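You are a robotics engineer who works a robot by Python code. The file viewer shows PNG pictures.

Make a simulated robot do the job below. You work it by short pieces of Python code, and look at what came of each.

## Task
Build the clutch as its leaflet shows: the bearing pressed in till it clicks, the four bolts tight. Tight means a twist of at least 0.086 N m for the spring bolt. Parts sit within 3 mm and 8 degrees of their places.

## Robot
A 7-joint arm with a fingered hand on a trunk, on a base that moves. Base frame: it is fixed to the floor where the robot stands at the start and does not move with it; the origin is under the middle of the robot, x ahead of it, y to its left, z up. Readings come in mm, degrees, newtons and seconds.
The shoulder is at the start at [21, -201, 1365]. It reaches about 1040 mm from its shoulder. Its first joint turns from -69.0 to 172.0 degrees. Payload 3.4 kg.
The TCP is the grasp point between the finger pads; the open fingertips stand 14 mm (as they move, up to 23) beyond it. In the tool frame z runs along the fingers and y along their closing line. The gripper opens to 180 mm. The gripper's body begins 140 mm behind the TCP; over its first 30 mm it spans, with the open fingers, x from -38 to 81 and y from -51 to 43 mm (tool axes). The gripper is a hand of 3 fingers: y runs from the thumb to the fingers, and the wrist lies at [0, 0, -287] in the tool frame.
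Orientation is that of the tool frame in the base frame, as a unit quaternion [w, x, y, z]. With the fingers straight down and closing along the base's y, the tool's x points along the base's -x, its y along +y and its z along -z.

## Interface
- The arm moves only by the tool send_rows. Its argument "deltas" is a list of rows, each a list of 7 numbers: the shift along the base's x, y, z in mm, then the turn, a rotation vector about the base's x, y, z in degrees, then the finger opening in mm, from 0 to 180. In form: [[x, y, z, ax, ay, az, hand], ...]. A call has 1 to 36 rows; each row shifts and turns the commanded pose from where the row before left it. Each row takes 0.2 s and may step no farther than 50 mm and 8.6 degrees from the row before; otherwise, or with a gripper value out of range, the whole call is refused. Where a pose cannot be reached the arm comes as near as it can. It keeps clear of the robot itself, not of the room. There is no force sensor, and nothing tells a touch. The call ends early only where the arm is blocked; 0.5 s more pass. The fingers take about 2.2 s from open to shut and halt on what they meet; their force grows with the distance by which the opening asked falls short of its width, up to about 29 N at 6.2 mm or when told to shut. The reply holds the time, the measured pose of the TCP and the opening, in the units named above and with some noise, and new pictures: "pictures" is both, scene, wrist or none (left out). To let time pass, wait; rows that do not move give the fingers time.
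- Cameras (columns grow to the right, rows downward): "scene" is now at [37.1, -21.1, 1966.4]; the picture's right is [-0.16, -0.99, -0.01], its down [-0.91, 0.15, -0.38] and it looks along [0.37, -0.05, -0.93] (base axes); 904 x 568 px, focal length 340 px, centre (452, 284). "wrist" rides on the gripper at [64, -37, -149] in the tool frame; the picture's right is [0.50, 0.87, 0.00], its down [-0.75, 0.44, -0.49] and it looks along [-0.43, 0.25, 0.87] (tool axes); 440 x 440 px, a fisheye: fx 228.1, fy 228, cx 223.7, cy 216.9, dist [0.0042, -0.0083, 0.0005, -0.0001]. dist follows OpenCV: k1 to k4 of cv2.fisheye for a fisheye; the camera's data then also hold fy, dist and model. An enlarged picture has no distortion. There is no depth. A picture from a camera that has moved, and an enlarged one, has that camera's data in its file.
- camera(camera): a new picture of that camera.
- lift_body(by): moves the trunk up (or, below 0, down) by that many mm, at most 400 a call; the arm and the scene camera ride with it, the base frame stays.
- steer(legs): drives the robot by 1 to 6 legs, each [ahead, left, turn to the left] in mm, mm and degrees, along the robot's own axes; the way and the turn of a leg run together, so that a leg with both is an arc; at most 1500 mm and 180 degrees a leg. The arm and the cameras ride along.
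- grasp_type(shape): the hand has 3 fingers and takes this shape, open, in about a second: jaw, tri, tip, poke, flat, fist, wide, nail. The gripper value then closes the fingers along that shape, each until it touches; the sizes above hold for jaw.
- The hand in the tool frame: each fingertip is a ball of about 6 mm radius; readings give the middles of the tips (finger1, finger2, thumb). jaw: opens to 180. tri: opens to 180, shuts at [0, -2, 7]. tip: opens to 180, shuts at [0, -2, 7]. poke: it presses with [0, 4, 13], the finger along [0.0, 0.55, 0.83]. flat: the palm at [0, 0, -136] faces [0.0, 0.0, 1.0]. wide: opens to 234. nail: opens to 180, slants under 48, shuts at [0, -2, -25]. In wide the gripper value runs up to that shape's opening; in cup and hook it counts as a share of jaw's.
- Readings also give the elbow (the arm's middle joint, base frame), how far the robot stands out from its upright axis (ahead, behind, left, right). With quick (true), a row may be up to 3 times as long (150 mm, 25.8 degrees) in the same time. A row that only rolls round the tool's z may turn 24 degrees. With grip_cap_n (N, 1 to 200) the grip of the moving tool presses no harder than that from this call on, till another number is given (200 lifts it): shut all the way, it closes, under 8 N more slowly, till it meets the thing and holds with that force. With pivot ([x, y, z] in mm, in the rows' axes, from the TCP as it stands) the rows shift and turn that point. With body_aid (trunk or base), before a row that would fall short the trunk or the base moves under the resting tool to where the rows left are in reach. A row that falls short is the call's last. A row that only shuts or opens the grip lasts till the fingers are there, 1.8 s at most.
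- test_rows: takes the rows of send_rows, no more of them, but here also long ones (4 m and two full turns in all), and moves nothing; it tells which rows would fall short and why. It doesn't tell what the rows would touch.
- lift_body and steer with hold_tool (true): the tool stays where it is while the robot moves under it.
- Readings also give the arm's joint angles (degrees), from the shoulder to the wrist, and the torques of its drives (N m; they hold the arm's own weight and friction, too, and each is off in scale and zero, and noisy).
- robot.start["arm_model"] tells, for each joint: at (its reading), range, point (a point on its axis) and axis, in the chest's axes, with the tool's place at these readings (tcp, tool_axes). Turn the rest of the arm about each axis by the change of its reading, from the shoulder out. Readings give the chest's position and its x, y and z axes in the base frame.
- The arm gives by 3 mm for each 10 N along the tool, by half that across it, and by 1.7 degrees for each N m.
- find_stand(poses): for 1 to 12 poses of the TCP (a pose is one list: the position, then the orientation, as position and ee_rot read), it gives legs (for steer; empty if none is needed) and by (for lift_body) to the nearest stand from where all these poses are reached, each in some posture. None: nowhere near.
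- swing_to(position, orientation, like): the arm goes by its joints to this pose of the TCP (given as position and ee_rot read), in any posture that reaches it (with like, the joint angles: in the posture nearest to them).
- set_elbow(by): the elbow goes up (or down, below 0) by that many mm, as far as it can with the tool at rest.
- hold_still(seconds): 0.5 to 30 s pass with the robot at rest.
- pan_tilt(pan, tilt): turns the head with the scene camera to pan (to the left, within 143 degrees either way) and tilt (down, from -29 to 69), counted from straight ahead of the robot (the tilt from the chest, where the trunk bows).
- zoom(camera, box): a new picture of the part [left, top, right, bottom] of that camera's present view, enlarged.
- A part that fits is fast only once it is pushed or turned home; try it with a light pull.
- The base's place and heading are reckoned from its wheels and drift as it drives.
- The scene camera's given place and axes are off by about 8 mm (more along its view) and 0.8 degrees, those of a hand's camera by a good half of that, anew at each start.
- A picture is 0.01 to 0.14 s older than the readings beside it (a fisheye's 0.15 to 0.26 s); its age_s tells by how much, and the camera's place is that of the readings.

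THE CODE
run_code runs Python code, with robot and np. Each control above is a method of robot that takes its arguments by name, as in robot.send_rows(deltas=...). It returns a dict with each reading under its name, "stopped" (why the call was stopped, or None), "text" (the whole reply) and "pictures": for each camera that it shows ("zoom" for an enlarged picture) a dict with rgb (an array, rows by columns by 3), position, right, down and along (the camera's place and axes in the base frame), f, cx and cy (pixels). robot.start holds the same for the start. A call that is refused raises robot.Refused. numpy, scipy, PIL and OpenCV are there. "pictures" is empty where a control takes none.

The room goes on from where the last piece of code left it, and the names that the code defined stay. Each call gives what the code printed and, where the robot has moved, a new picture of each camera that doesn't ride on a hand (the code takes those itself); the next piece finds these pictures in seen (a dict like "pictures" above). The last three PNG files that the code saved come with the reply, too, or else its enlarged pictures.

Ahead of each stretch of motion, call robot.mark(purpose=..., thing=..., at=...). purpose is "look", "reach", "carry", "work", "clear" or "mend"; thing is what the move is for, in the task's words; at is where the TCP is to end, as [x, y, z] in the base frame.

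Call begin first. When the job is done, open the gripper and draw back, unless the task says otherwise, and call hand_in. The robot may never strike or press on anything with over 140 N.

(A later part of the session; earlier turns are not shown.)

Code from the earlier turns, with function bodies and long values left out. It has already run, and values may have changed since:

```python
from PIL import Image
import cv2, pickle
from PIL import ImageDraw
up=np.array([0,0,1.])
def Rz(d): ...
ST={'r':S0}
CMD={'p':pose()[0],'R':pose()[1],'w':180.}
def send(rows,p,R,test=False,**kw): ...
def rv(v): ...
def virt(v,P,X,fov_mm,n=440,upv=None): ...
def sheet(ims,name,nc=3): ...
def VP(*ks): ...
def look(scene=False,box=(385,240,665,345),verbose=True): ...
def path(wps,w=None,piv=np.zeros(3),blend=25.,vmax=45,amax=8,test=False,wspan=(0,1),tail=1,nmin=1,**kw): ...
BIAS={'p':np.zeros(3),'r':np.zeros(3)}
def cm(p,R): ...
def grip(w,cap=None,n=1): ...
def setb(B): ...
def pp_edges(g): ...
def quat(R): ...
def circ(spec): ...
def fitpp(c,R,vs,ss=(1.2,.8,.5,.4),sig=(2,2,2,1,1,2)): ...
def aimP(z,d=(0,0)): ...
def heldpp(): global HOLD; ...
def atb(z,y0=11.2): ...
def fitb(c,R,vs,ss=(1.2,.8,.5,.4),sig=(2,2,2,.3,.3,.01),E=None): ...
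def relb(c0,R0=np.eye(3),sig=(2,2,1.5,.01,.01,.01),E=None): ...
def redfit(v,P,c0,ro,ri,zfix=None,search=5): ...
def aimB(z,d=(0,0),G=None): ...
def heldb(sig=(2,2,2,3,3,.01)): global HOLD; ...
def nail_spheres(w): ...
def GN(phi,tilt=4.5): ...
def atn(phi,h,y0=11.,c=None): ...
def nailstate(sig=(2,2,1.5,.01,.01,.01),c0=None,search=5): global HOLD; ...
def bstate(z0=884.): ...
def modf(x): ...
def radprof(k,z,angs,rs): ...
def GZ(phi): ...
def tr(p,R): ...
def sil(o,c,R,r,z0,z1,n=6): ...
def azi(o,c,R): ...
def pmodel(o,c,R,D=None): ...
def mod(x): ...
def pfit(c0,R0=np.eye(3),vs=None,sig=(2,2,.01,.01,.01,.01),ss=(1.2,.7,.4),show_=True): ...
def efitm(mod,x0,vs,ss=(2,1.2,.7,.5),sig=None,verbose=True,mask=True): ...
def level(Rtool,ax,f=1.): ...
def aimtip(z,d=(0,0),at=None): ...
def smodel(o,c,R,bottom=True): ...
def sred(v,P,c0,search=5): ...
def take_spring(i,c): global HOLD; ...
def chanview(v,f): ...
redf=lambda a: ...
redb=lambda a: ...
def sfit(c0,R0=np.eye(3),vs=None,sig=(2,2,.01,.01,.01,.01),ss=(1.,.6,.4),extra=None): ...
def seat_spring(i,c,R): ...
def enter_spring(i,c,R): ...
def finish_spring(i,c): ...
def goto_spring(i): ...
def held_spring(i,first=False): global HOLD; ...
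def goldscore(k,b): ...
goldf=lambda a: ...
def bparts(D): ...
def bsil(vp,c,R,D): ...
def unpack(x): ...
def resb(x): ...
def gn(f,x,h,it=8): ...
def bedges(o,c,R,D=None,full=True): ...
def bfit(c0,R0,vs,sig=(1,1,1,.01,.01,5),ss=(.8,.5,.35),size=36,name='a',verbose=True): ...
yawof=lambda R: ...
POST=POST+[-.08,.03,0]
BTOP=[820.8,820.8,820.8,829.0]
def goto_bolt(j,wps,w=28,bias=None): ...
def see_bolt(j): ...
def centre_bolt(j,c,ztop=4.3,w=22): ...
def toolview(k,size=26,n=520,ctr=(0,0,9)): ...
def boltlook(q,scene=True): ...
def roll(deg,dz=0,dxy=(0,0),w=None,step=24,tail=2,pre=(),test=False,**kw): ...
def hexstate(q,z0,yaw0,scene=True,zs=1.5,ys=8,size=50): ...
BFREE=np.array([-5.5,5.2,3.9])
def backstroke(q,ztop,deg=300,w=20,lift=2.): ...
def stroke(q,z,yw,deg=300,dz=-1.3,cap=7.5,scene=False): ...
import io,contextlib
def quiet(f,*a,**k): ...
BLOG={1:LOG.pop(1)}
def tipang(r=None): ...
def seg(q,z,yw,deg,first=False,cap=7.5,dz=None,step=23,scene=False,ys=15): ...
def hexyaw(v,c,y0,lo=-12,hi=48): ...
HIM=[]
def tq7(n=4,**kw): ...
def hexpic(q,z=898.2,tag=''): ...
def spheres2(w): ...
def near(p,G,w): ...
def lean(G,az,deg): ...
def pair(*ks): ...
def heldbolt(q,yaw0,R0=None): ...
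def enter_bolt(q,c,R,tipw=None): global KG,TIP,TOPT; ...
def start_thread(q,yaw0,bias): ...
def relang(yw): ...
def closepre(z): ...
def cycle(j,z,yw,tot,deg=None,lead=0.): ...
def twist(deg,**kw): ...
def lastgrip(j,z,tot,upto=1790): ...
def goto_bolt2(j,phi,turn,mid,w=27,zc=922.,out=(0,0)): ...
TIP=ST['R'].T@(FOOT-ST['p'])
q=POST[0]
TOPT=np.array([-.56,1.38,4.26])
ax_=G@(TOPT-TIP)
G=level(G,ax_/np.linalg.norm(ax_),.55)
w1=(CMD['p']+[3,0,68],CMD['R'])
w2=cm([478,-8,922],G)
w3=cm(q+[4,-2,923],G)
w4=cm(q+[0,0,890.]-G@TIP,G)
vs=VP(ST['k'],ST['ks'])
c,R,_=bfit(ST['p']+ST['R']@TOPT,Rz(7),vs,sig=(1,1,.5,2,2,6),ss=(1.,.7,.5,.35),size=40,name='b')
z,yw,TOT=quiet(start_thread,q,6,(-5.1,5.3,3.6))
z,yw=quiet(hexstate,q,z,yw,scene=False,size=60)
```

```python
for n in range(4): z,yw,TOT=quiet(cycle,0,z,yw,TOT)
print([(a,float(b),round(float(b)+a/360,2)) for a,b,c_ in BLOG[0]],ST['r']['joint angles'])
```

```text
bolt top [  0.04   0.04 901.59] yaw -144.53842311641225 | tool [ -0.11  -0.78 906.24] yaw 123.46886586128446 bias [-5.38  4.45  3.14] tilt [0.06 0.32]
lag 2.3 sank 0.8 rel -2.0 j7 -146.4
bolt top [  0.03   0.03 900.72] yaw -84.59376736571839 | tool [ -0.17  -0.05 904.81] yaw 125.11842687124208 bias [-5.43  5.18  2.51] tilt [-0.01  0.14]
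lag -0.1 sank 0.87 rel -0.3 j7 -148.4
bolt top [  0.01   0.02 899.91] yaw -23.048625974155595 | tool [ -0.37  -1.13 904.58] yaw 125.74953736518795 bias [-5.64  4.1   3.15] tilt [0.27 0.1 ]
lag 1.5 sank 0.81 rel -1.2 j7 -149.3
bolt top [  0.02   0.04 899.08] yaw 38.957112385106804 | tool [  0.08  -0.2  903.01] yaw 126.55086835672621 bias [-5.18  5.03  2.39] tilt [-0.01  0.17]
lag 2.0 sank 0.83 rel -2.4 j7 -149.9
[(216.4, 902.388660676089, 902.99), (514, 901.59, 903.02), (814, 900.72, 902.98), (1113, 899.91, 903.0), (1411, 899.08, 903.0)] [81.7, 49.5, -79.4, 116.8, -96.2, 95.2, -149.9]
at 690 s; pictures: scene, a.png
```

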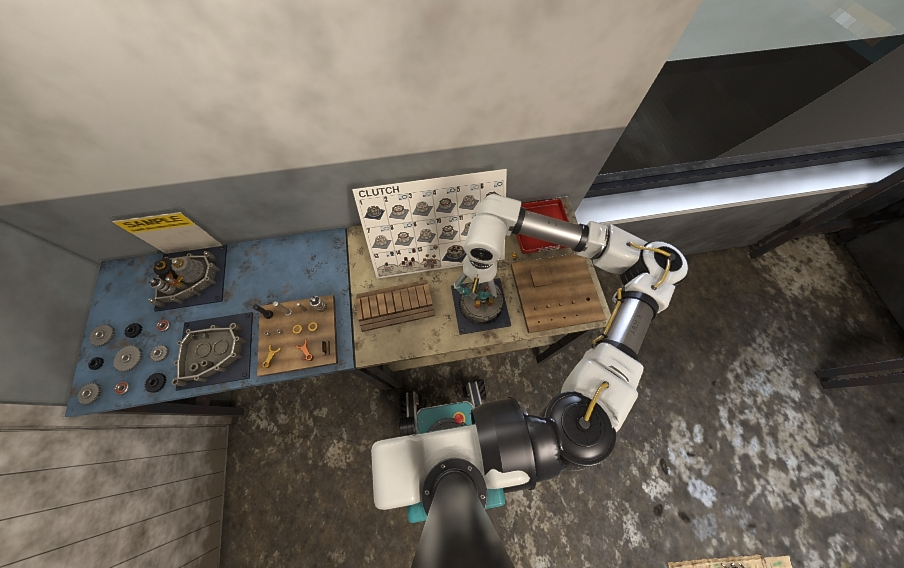

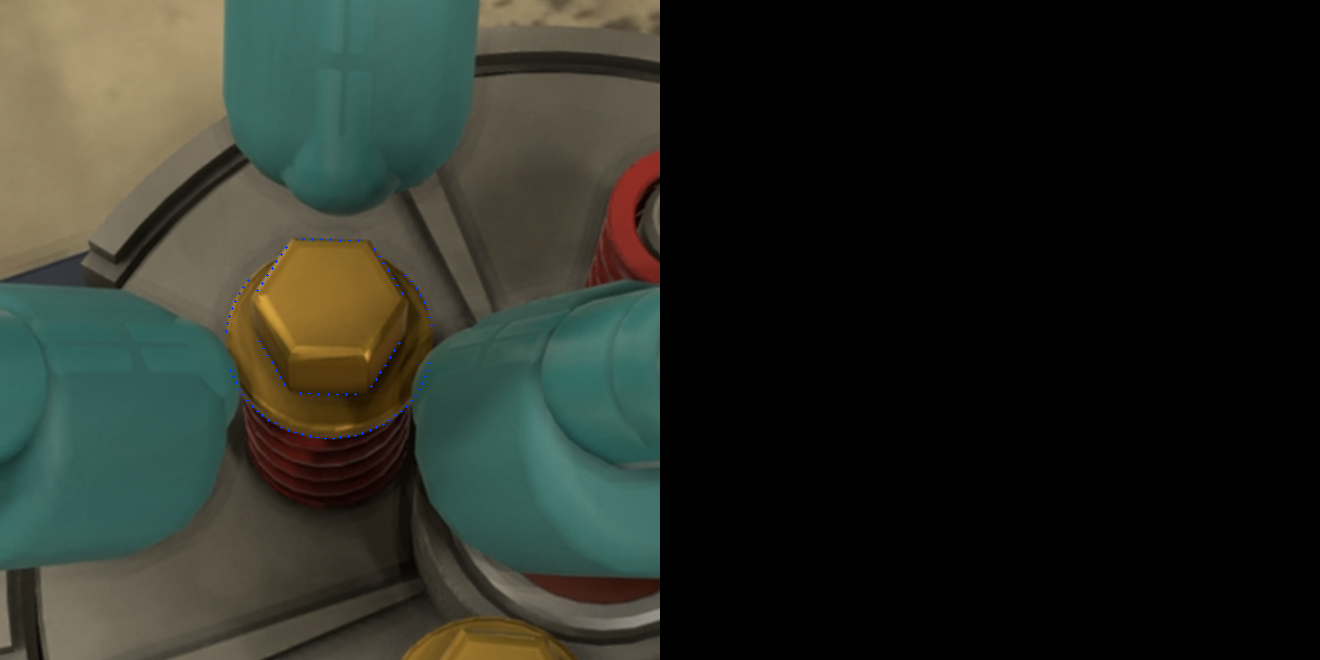

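```python
z,yw,TOT=quiet(cycle,0,z,yw,TOT,deg=300,lead=-60)
def lagnow(q,yw_free,z=898.2):
    look(False,verbose=False);y2=hexyaw(VP(ST['k'])[0],q+[0,0,z],yw_free);return (y2-yw_free+180)%360-180
def toseat(j,z,yw,tot,first=1790,step=30):
    q=POST[j];t=lastgrip(j,z,tot,upto=first);yf=yw-(t-tot);HIM.clear()
    for n in range(6):
        lag=lagnow(q,yf);print('total',t,'lag',round(lag,1),'rel',round(relang(yf+lag),1),'tq7',ST['r']['joint torques'][6],ST['r']['fingertips'])
        if lag>8 or ST['r']['joint angles'][6]>100: break
        s=io.StringIO()
        with contextlib.redirect_stdout(s): roll(step,w=0,step=15,tail=1,pictures='none')
        t+=step;yf-=step
    return t,yf+lag,lag
TOT,yw,lag=toseat(0,z,yw,TOT)
```

```text
bolt top [  0.15   0.08 898.54] yaw 99.96063192696658 | tool [ -0.05  -0.64 901.53] yaw 69.24222997608028 bias [-5.32  4.6   1.74] tilt [-0.09 -0.13]
lag 1.0 sank 0.54 rel -0.7 j7 -92.9

0.02 [[9.5, 5.6, 7.3], [-7.6, 5.0, 5.9], [0.4, -10.0, 7.0]]
total 1790 lag 6.0 rel -6.8 tq7 0.02 [[9.5, 5.6, 7.3], [-7.6, 5.0, 5.9], [0.4, -10.0, 7.0]]
total 1820 lag 16.0 rel -15.7 tq7 -0.04 [[9.5, 5.6, 7.3], [-8.4, 5.7, 7.5], [0.4, -10.0, 7.0]]
at 702 s; pictures: scene, a.png
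```

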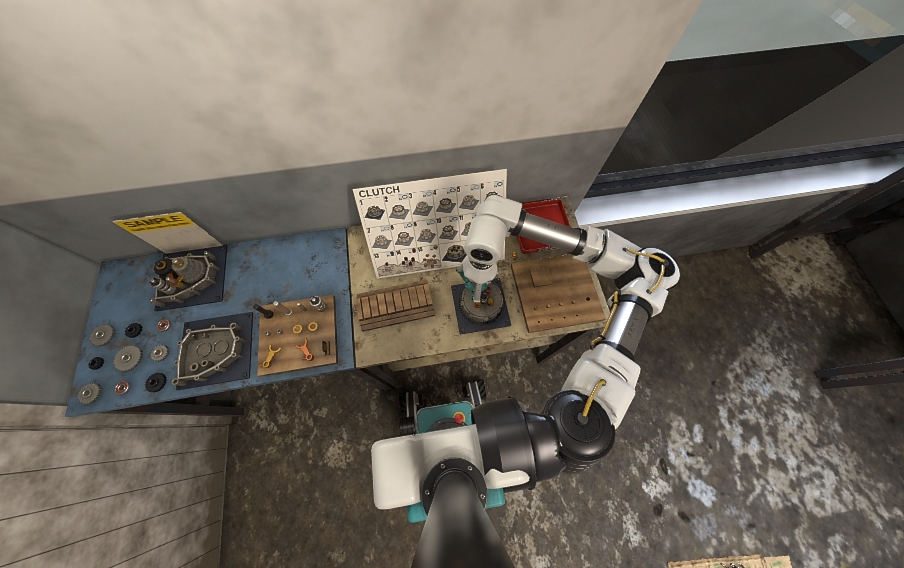

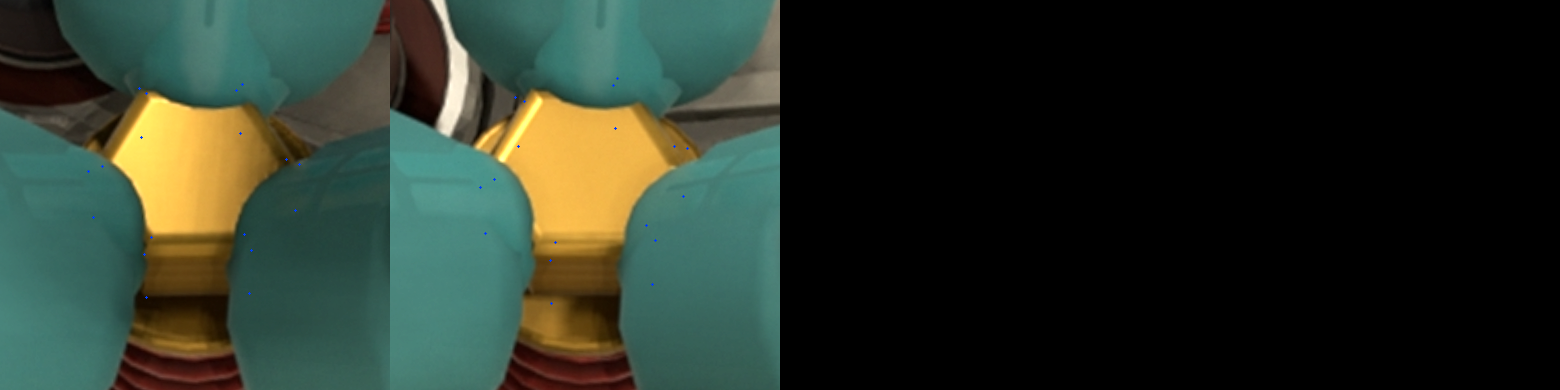

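```python
def flatlag(k,q,z=898.2):
    v=VP(k)[0];c=q+[0,0,z];vp=virt(*v,c-[0,0,5],26,390,up);a=vp['rgb'].astype(np.float32);g=cv2.GaussianBlur(np.log(a[...,0]+15),(0,0),1.3);gy,gx=np.gradient(g)
    m=cv2.erode((a[...,0]>a[...,1]*1.05).astype(np.uint8),np.ones((11,11)))>0;W=np.zeros_like(m);W[278:312,150:240]=True;m&=W
    th=.5*np.degrees(np.arctan2(2*(gx*gy)[m].sum(),((gy**2-gx**2))[m].sum()));lag=np.degrees(np.arctan(np.tan(np.radians(th))/np.cos(np.radians(26))))
    im=Image.fromarray(np.clip(a*1.5,0,255).astype(np.uint8));ImageDraw.Draw(im).text((4,4),'%s lag %.1f'%(k,lag),fill=(255,255,255));HIM.append(im);sheet(HIM[-4:],'a',4);return lag
for k,qq in (('w184',POST[1]),('w186',POST[1]),('w190',POST[1]),('w209',POST[2]),('w210',POST[2]),('w213',POST[2]),('w228',POST[0]),(ST['k'],POST[0])): print(k,round(flatlag(k,qq),1))
def toseat2(j,t,step=30,n=3):
    q=POST[j]
    for i in range(n):
        s=io.StringIO()
        with contextlib.redirect_stdout(s): roll(step,w=0,step=15,tail=1,pictures='none')
        t+=step;look(False,verbose=False);lag=flatlag(ST['k'],q);print('total',t,'lag',round(lag,1),'tq7',ST['r']['joint torques'][6],ST['r']['fingertips'],'tool',ST['p']-q)
        if abs(lag)>6.5: break
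    return t,lag
TOT,lag=toseat2(0,TOT,n=1)
```

```text
w184 0.8
w186 13.5
w190 7.9
w209 -2.8
w210 0.8
w213 5.4
w228 -7.2
w231 -3.1
total 1850 lag 2.2 tq7 0.02 [[9.5, 5.6, 7.3], [-8.4, 5.7, 7.5], [0.4, -10.0, 7.0]] tool [  0.06  -0.08 902.33]
at 704 s; pictures: scene, a.png
```

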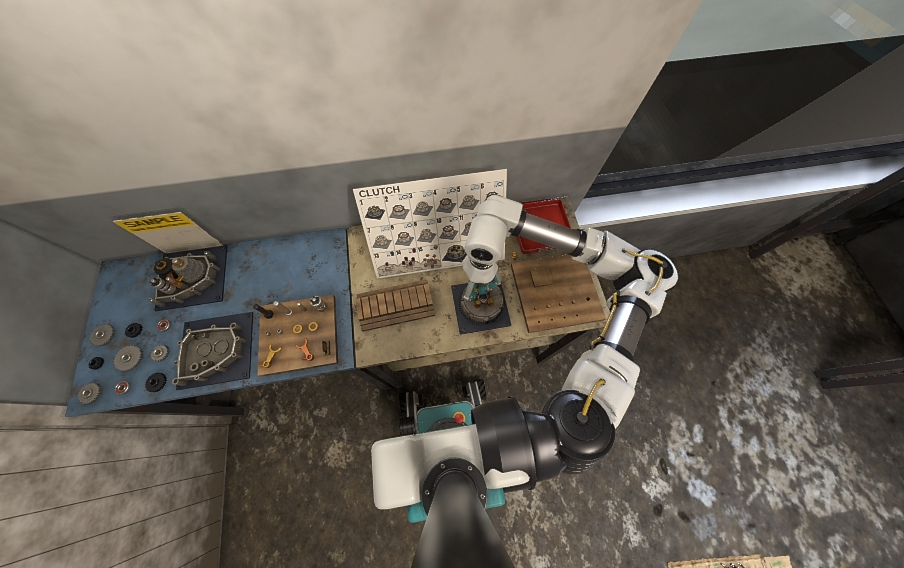

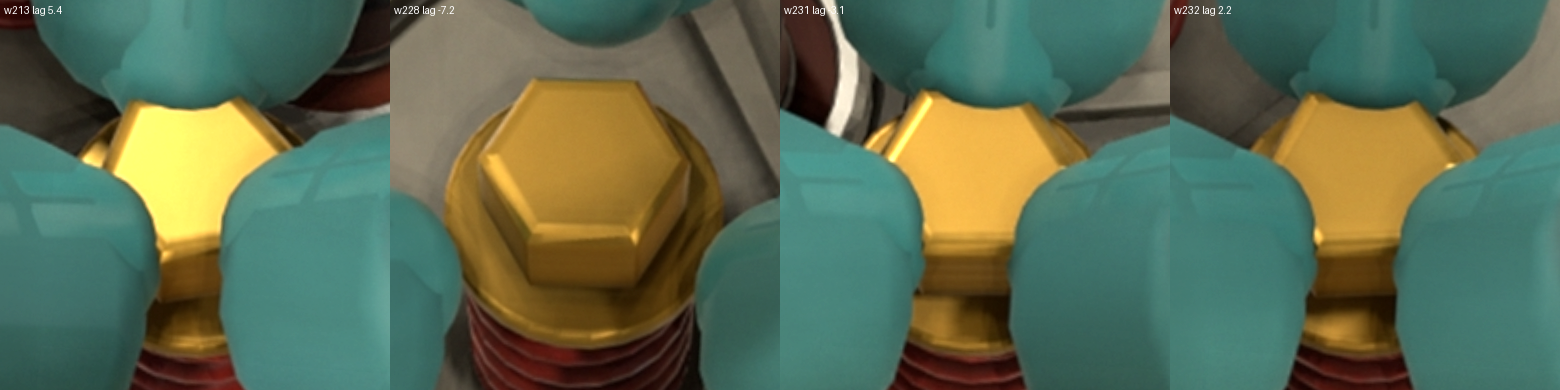

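```python
TOT,lag=toseat2(0,TOT,step=25,n=1)
```

```text
total 1875 lag 8.8 tq7 0.05 [[9.5, 5.6, 7.3], [-7.9, 6.0, 7.2], [0.4, -10.0, 7.0]] tool [  0.47   0.09 902.28]
at 705 s; pictures: scene, a.png
```

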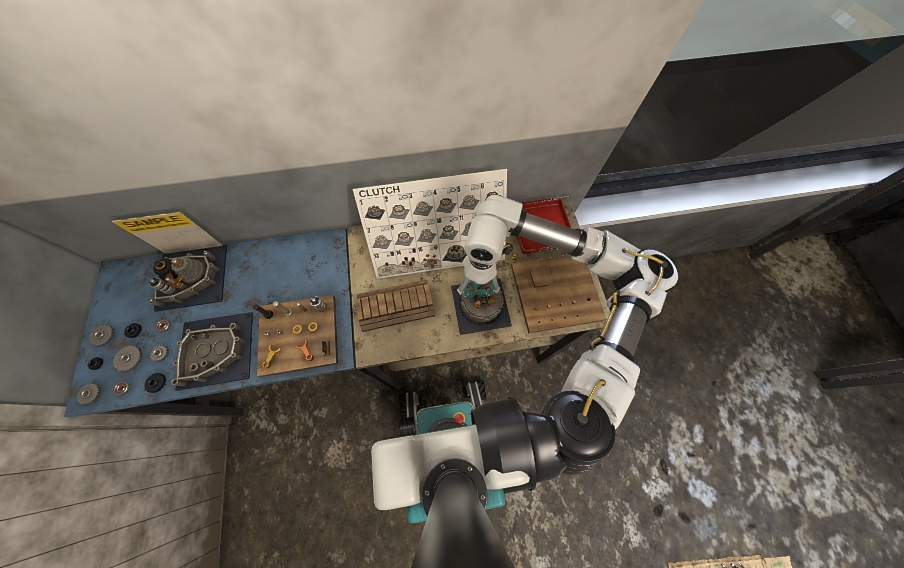

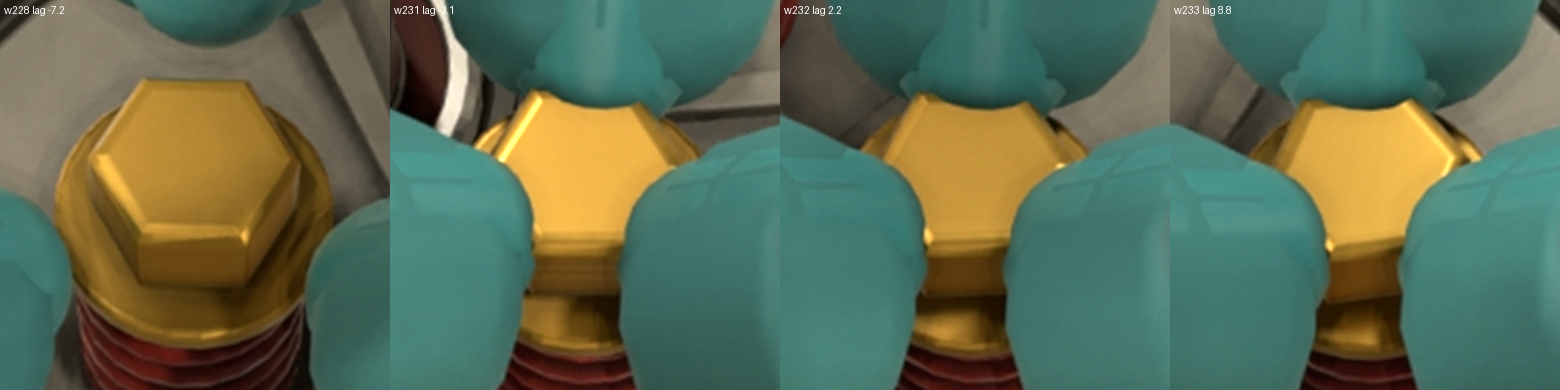

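```python
HIM.clear();quiet(send,[[0,0,0,0,0,0,0]]*6,CMD['p'],CMD['R'],grip_cap_n=200,pictures='none');hexpic(q,tag='full')
T=twist(22,step=8,dz=-.3);hexpic(q,tag='+22')
```

```text
tool [  0.68   0.09 902.05] zb 2.6823097036278796
turned 22 tq7 [0.13, 0.11, 0.1] j7 94.4 tips [[9.7, 4.2, 6.7], [-7.4, 6.2, 6.1], [-0.3, -8.4, 6.4]] w 10.3
tool [  0.66   0.26 902.03] zb 2.9635753202743444
at 708 s; pictures: scene, a.png
```

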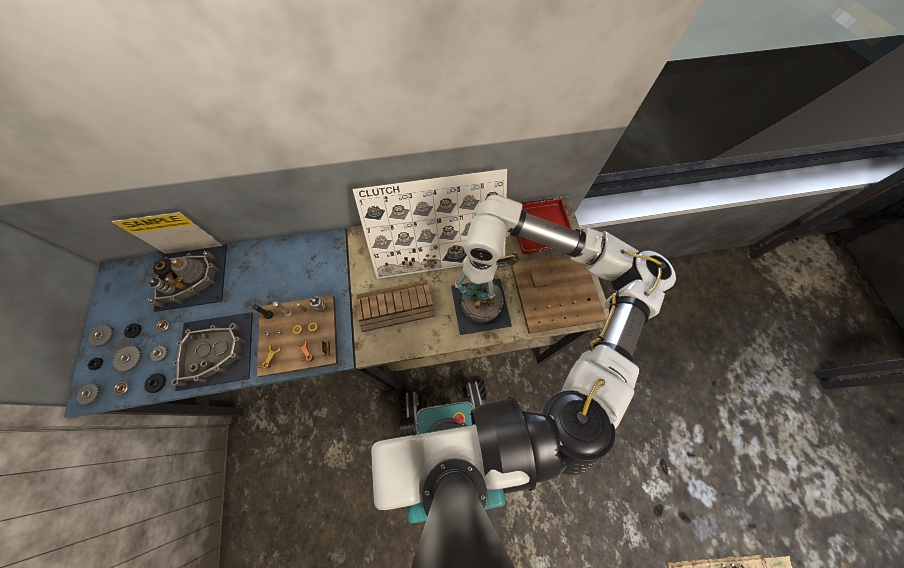

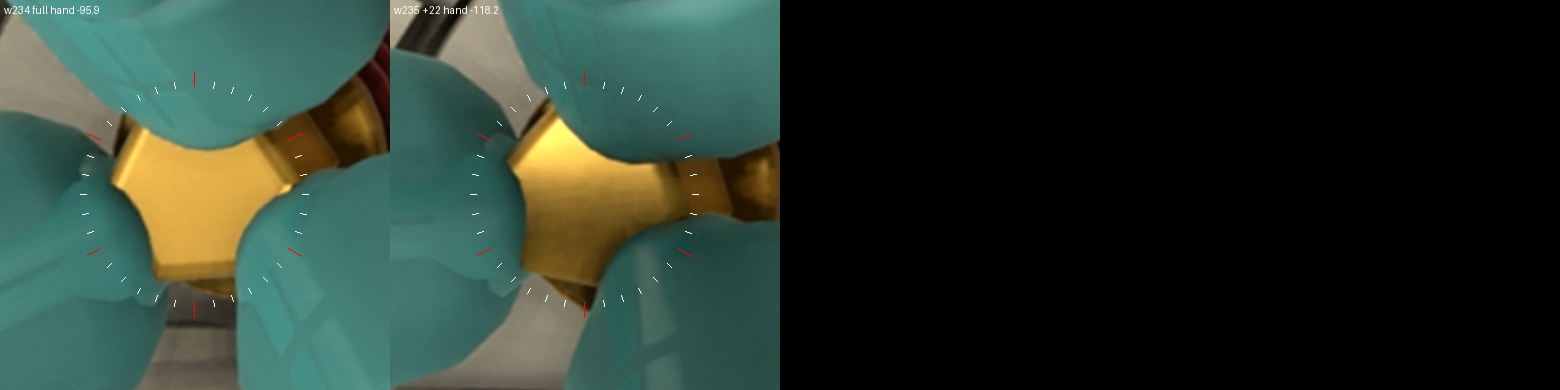

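```python
T=twist(15,step=7);hexpic(q,tag='+37')
```

```text
turned 15 tq7 [0.15, 0.12, 0.11] j7 108.8 tips [[11.2, 2.8, 6.7], [-5.0, 8.2, 6.0], [-0.3, -8.4, 6.4]] w 10.3
tool [  1.28   0.47 901.97] zb 2.90628159757307
at 710 s; pictures: scene, a.png
```

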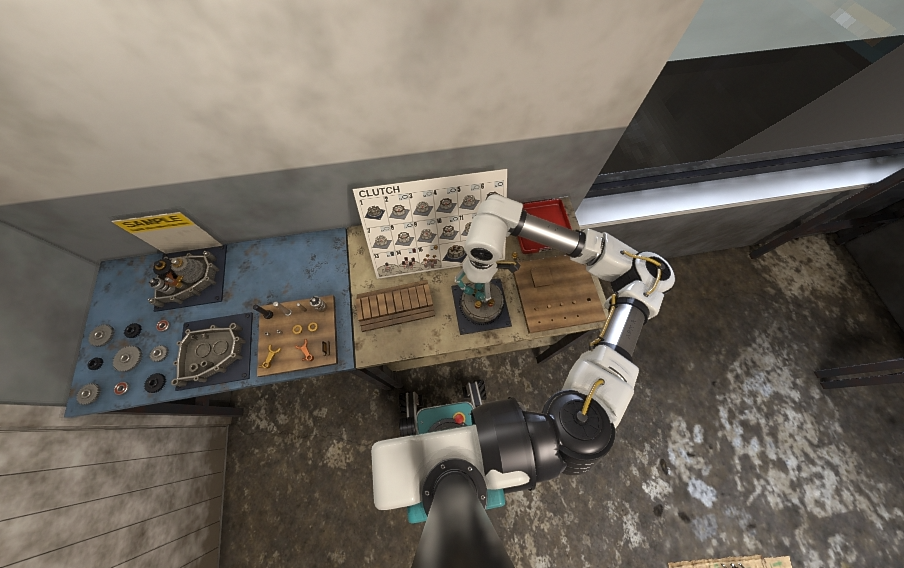

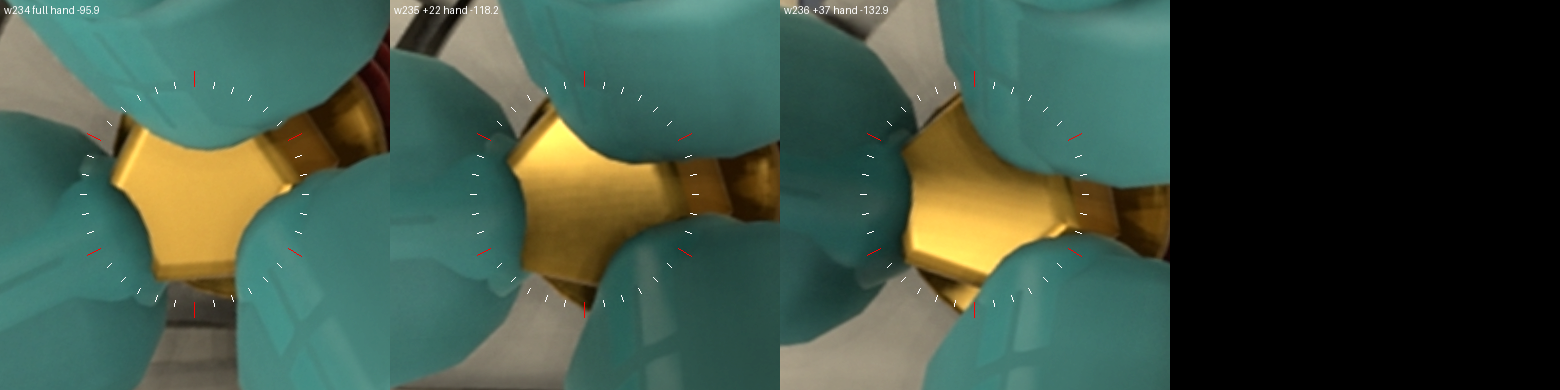

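```python
robot.mark(purpose='clear',thing='spring bolt',at=[float(x) for x in CMD['p']])
quiet(grip,20,7.5)
z,yw=quiet(hexstate,q,898,30,scene=False,size=60);BLOG[0].append(('final',z,yw))
setb(dict(p=np.array([-4.4,4.7,2.5]),r=np.array([.25,.1,.75])))
turn=24.5-(yawof(rv(BIAS['r'])@CMD['R']))
rows,w4,cl,dr=goto_bolt2(2,24.5,turn,None,out=(-1,0));print(turn,len(rows),np.abs(np.array(rows)).max(0),cl,near(w4[0]+BIAS['p'],w4[1],27))
print(robot.test_rows(deltas=rows)['text'])
```

```text
bolt top [  0.12  -0.01 897.24] yaw 36.51456666880389 | tool [ -0.84  -1.65 900.9 ] yaw -133.03600068778752 bias [-6.1   3.58  1.84] tilt [-0.27  0.35]
157.70488247709963 30 [ 7.45  9.03 17.58  0.05  0.07  8.21 27.  ] [('springs', 3.1), ('springs', 10.7), ('springs', 10.1), ('springs', 9.5), ('springs', 10.9), ('springs', 14.8), ('springs', 19.6), ('springs', 26.2), ('springs', 33.0), ('springs', 40.4), ('springs', 48.1), ('springs', 57.1), ('leaflet', 66.3), ('leaflet', 61.5), ('leaflet', 56.8), ('leaflet', 52.4), ('leaflet', 48.1), ('leaflet', 45.0), ('leaflet', 42.4), ('leaflet', 39.4), ('leaflet', 36.2), ('tray', 27.7)] {'gear': 96.5, 'wall': 87.5, 'springs': 105.8, 'lugs': 86.7, 'board': 9.7, 'tray': 10.9, 'leaflet': 14.4}
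every row is in reach
fingertips at the last pose, as now bent (base frame): [[570.0, -137.0, 818.0], [543.0, -148.0, 818.0], [546.0, -119.0, 819.0]]
at 711 s; pictures: scene, a.png
```

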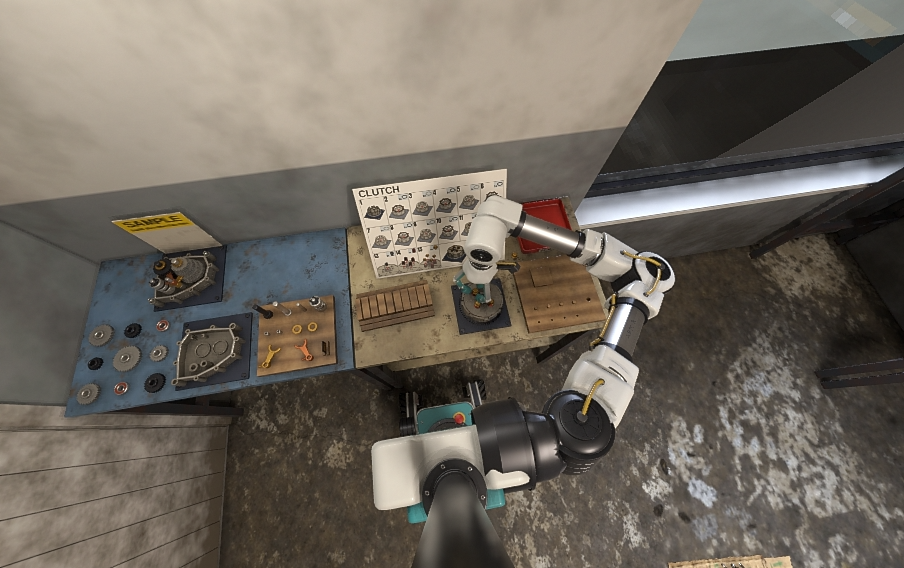

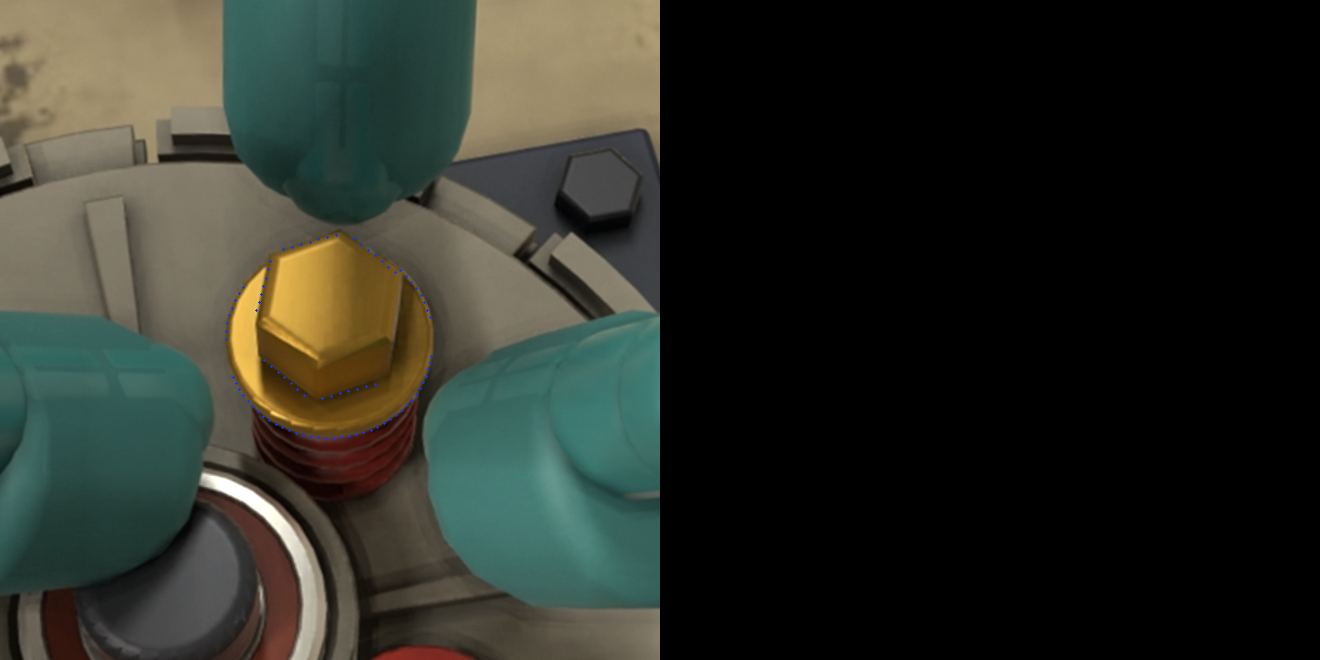

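```python
robot.mark(purpose='reach',thing='spring bolt',at=[float(x) for x in w4[0]])
send(rows,w4[0],w4[1],pictures='none')
c,R=see_bolt(2)
assert np.linalg.norm((c-ST['p'])[:2])<3.5
c,R=centre_bolt(2,c,ztop=4.0)
```

```text
t 717.1 pos [552.5, -135.2, 826.2] q [0.0, 0.978, 0.209, 0.0] w 25.5 stopped None
  joints [72.9, 56.7, -75.2, 88.5, -101.2, 87.3, -83.3] tq [20.02, 5.14, 10.45, 2.36, 0.87, -0.15, -0.02] tips [[16.4, 10.2, 8.2], [-17.7, 10.1, 8.3], [-0.2, -20.4, 6.6]]
  err [-4.45  2.37  2.3 ] [0.25 0.1  0.38]
locate wrist [10, 11] med 0.02 d [-0.71 -1.56  0.27  0.    0.02 -0.33]
w238 tool [ 553.39 -131.98  825.44] minus cmd [-3.57  5.59  1.54] [0.36 0.19 0.77]
locate scene [85, 56] med 0.03 d [-0.52 -0.84  0.51 -0.06  0.07 -0.05]
fit [ 552.65 -132.85  820.8     0.      0.     -0.37] [(95, 0.07)]
bolt [ 552.65 -132.85  820.8 ] vs known [ 0.1   0.02 -0.  ] in tool [-1.02  0.5   4.64]
t 718.3 pos [551.5, -136.6, 824.6] q [0.001, 0.978, 0.209, 0.0] w 21.3 stopped None
  joints [72.8, 56.9, -75.2, 88.7, -101.2, 87.1, -83.2] tq [20.67, 4.19, 10.54, 2.34, 0.91, -0.04, 0.01] tips [[14.4, 8.7, 7.3], [-15.1, 8.9, 7.0], [-0.6, -18.1, 6.5]]
  err [-4.73  1.85  1.34] [0.14 0.08 0.38]
locate wrist [11, 11] med 0.03 d [-0.82 -0.69  0.9  -0.08  0.06 -0.29]
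w239 tool [ 552.24 -132.57  824.1 ] minus cmd [-3.99  5.88  0.84] [0.35 0.15 0.73]
locate scene [85, 56] med 0.03 d [-0.5  -0.93  0.54 -0.06  0.07 -0.05]
fit [ 552.61 -132.9   820.8     0.      0.     -0.71] [(91, 0.08)]
bolt [ 552.61 -132.9   820.8 ] vs known [ 0.06 -0.03  0.  ] in tool [0.2  0.46 3.3 ]
at 718 s; pictures: scene, a.png
```

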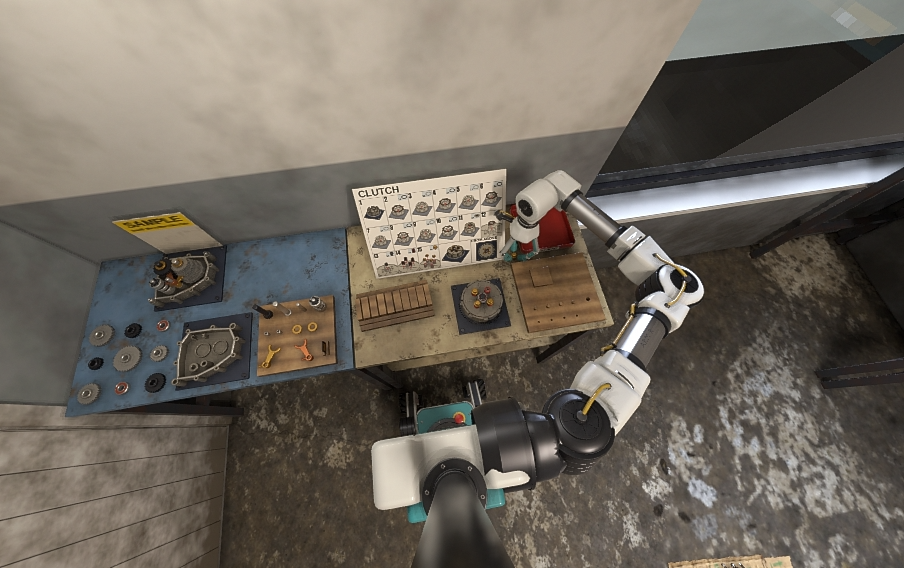

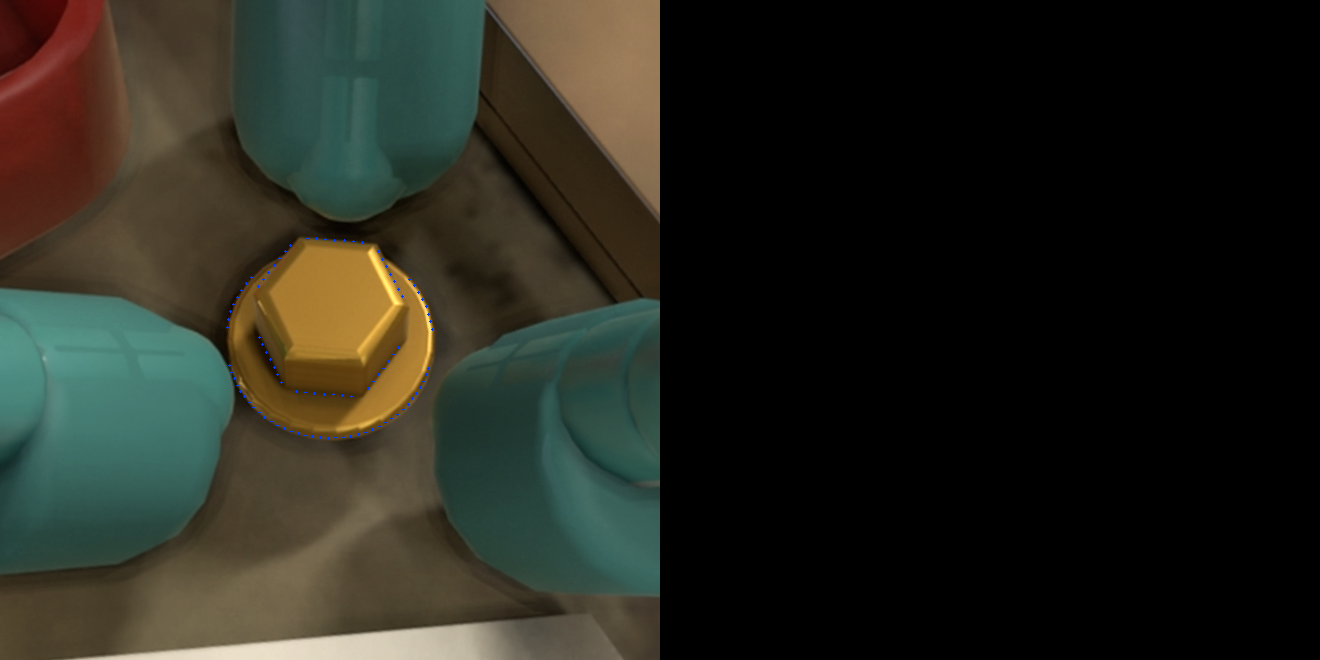

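```python
KS=ST['k'];FOOT=np.r_[c[:2],BTOP[2]-21.];C0=c.copy()
r=grip(0,7.5)
look(False);KG=ST['k'];TIP=ST['R'].T@(FOOT-ST['p']);print('foot in tool',TIP,'top if unmoved',ST['R'].T@(C0-ST['p']))
c,R,_=bfit(c,R,VP(KG),sig=(1.2,1.2,.3,2,2,8),ss=(1.2,.8,.5,.35),size=40,name='b');TOPT=ST['R'].T@(c-ST['p']);print('top in tool',TOPT,yawof(R),np.degrees(R[:2,2]))
pair(KS,KG)
```

```text
t 719.4 pos [552.2, -136.1, 826.4] q [0.001, 0.978, 0.209, 0.0] w 9.5 stopped None
  joints [72.8, 56.8, -75.2, 88.7, -101.2, 87.2, -83.2] tq [19.07, 4.17, 9.97, 2.12, 0.83, -0.2, -0.07] tips [[9.4, 5.1, 7.2], [-9.2, 5.2, 7.1], [0.1, -10.4, 7.2]]
  err [-4.03  2.35  3.14] [0.14 0.08 0.38]
locate wrist [12, 11] med 0.03 d [-0.96 -1.16 -0.84 -0.03  0.06 -0.39]
w240 tool [ 552.4  -132.46  825.41] minus cmd [-3.83  5.98  2.15] [0.32 0.15 0.75]
foot in tool [ 0.02  0.52 25.61] top if unmoved [0.01 0.49 4.61]
fit [ 552.96 -132.8   820.85    0.99   -0.13   -1.15] [(37, 0.08)]
top in tool [0.37 0.54 4.56] 52.667617768087815 [ 0.71 -0.7 ]
at 719 s; pictures: scene, b.png, a.png
```

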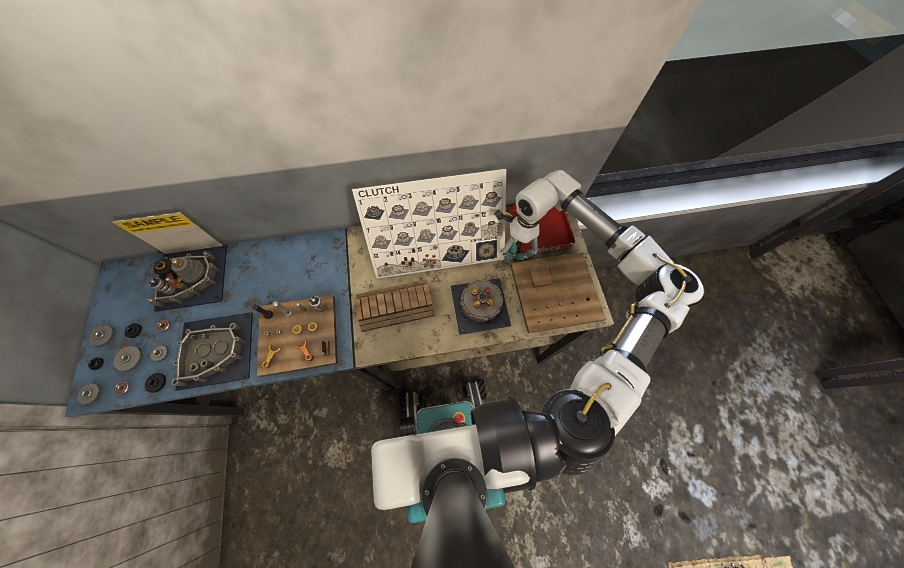

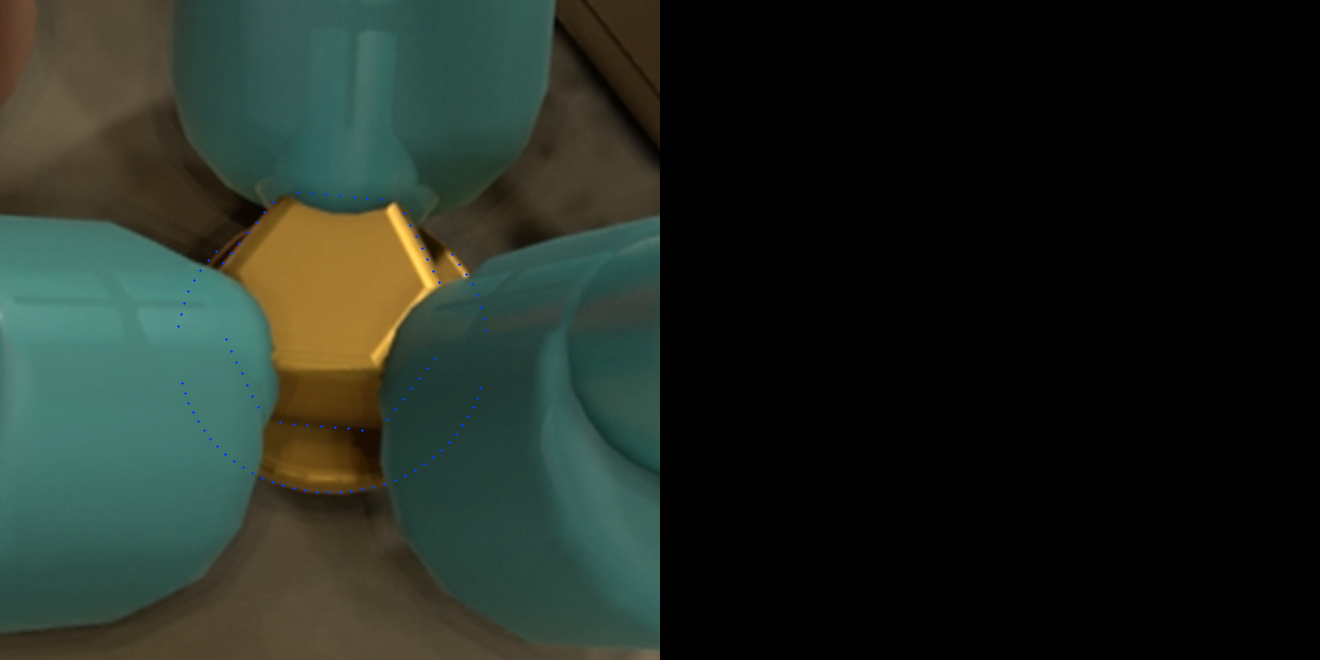

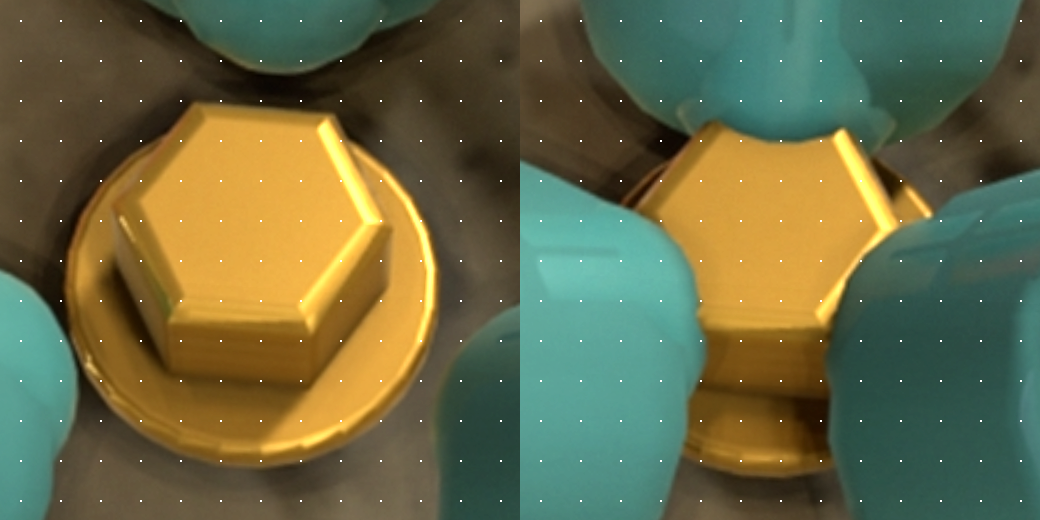

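```python
q=POST[3];G=GZ(24.5)
w1=(CMD['p']+[-1,0,48],CMD['R']);setb(dict(p=np.array([-5.,5.2,2.8]),r=np.array([.3,.1,.85])))
w2=cm([480,-68,922],G);w3=cm(q+[4,-3,923],G);w4=cm(q+[0,0,890.3]-G@TIP,G)
robot.mark(purpose='carry',thing='spring bolt',at=[float(x) for x in w4[0]])
path([w1,w2,w3,w4],blend=9,vmax=24,tail=3,pictures='none')
c,R=heldbolt(q,53)
```

```text
t 722.3 pos [419.9, -13.5, 917.4] q [0.001, 0.978, 0.209, 0.0] w 9.6 stopped None
  joints [77.4, 54.8, -71.9, 117.7, -96.0, 98.7, -52.9] tq [17.54, 3.08, 9.64, 1.34, 0.94, -0.17, -0.09] tips [[9.4, 5.1, 7.2], [-9.2, 5.2, 7.1], [0.1, -10.4, 7.2]]
  err [-4.57  3.13  4.29] [0.19 0.08 0.48]
locate wrist [45, 18] med 0.03 d [-1.68 -0.45  0.63 -0.03  0.23 -0.36]
w241 tool [420.11 -11.63 916.56] minus cmd [-4.36  5.    3.45] [ 0.37 -0.03  0.94]
locate scene [62, 28] med 0.03 d [-0.33 -0.52  0.5  -0.03  0.06 -0.04]
fit [420.13 -11.84 911.42   0.26  -1.17  -0.54] [(32, 0.07), (31, 0.13)]
in tool [-0.08  0.2   5.14] tilt [ 0.26 -0.82] yaw 52.45036109368452 top [  0.43   0.06 911.42] tip [  0.34   0.36 890.42] tip0 [  0.7   -0.17 890.95] top0 [  0.98  -0.07 911.99]
at 722 s; pictures: scene, b.png, a.png
```

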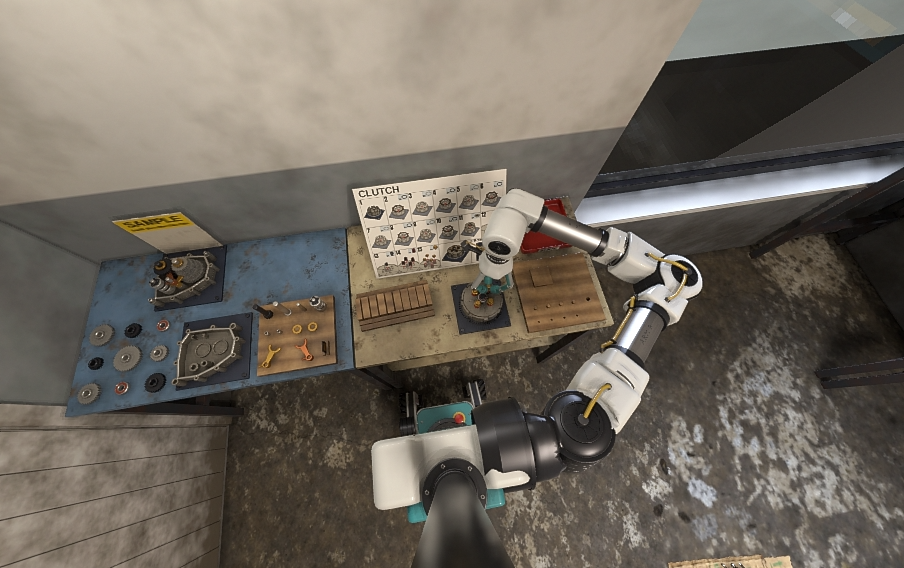

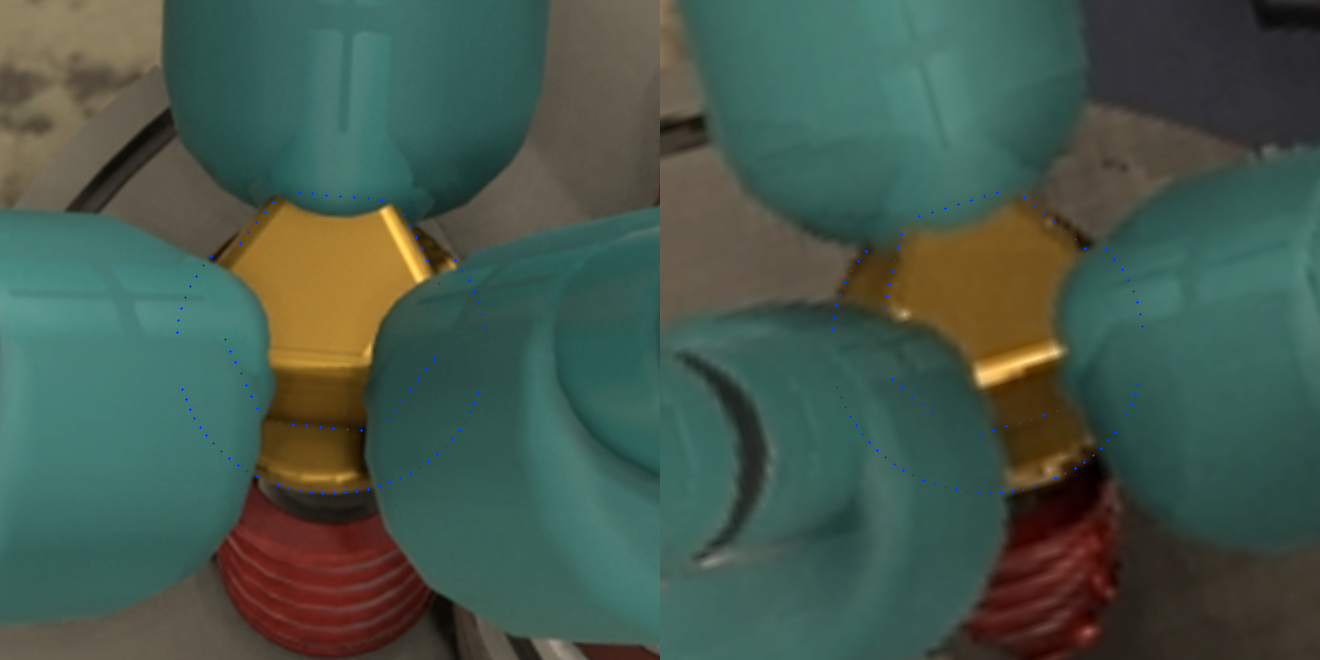

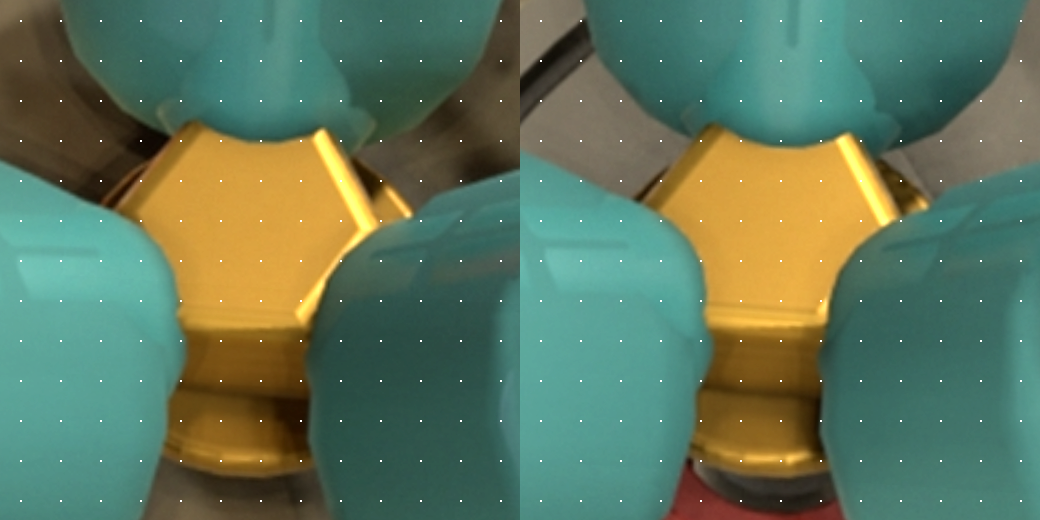

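```python
enter_bolt(q,q+[.55,.05,911.6],R,q+[.45,.2,890.6])
vs=VP(ST['k'],ST['ks'])
c,R,_=bfit(ST['p']+ST['R']@TOPT,Rz(52.5),vs,sig=(1,1,.5,2,2,6),ss=(1.,.7,.5,.35),size=40,name='b')
print('tilt',np.degrees(R[:2,2]),'yaw',yawof(R),'top',c-q,'tip',c-21*R[:,2]-q,'hand yaw',yawof(ST['R']))
```

```text
t 724.3 pos [420.2, -14.2, 907.3] q [0.005, 0.978, 0.209, 0.003] w 9.5 stopped None
  joints [76.8, 54.6, -72.5, 118.0, -97.3, 98.3, -52.6] tq [18.7, 2.49, 9.91, 1.63, 0.84, -0.09, 0.0] tips [[9.4, 5.1, 7.2], [-9.2, 5.2, 7.1], [0.1, -10.4, 7.2]]
  err [-3.74  2.52  1.19] [ 0.06 -0.19  0.48]
locate wrist [44, 15] med 0.03 d [-0.9  -0.3  -0.88  0.02  0.17 -0.33]
w242 tool [419.64 -11.77 908.33] minus cmd [-4.3   4.95  2.23] [ 0.13 -0.15  0.95]
locate scene [61, 28] med 0.03 d [-0.43 -0.47  0.55 -0.03  0.06 -0.04]
tip vs post [  0.12  -0.16 882.38] top [  0.11  -0.13 903.38] tool tilt [-0.42  0.41]
z off 2.2251723125821172
fit [419.75 -12.04 903.37  -0.13  -0.33   1.03] [(30, 0.03), (28, 0.13)]
tilt [-0.3  -0.19] yaw 53.53124124309655 top [  0.05  -0.14 903.37] tip [  0.16  -0.07 882.37] hand yaw 24.59925534202389
at 724 s; pictures: scene, a.png, b.png
```

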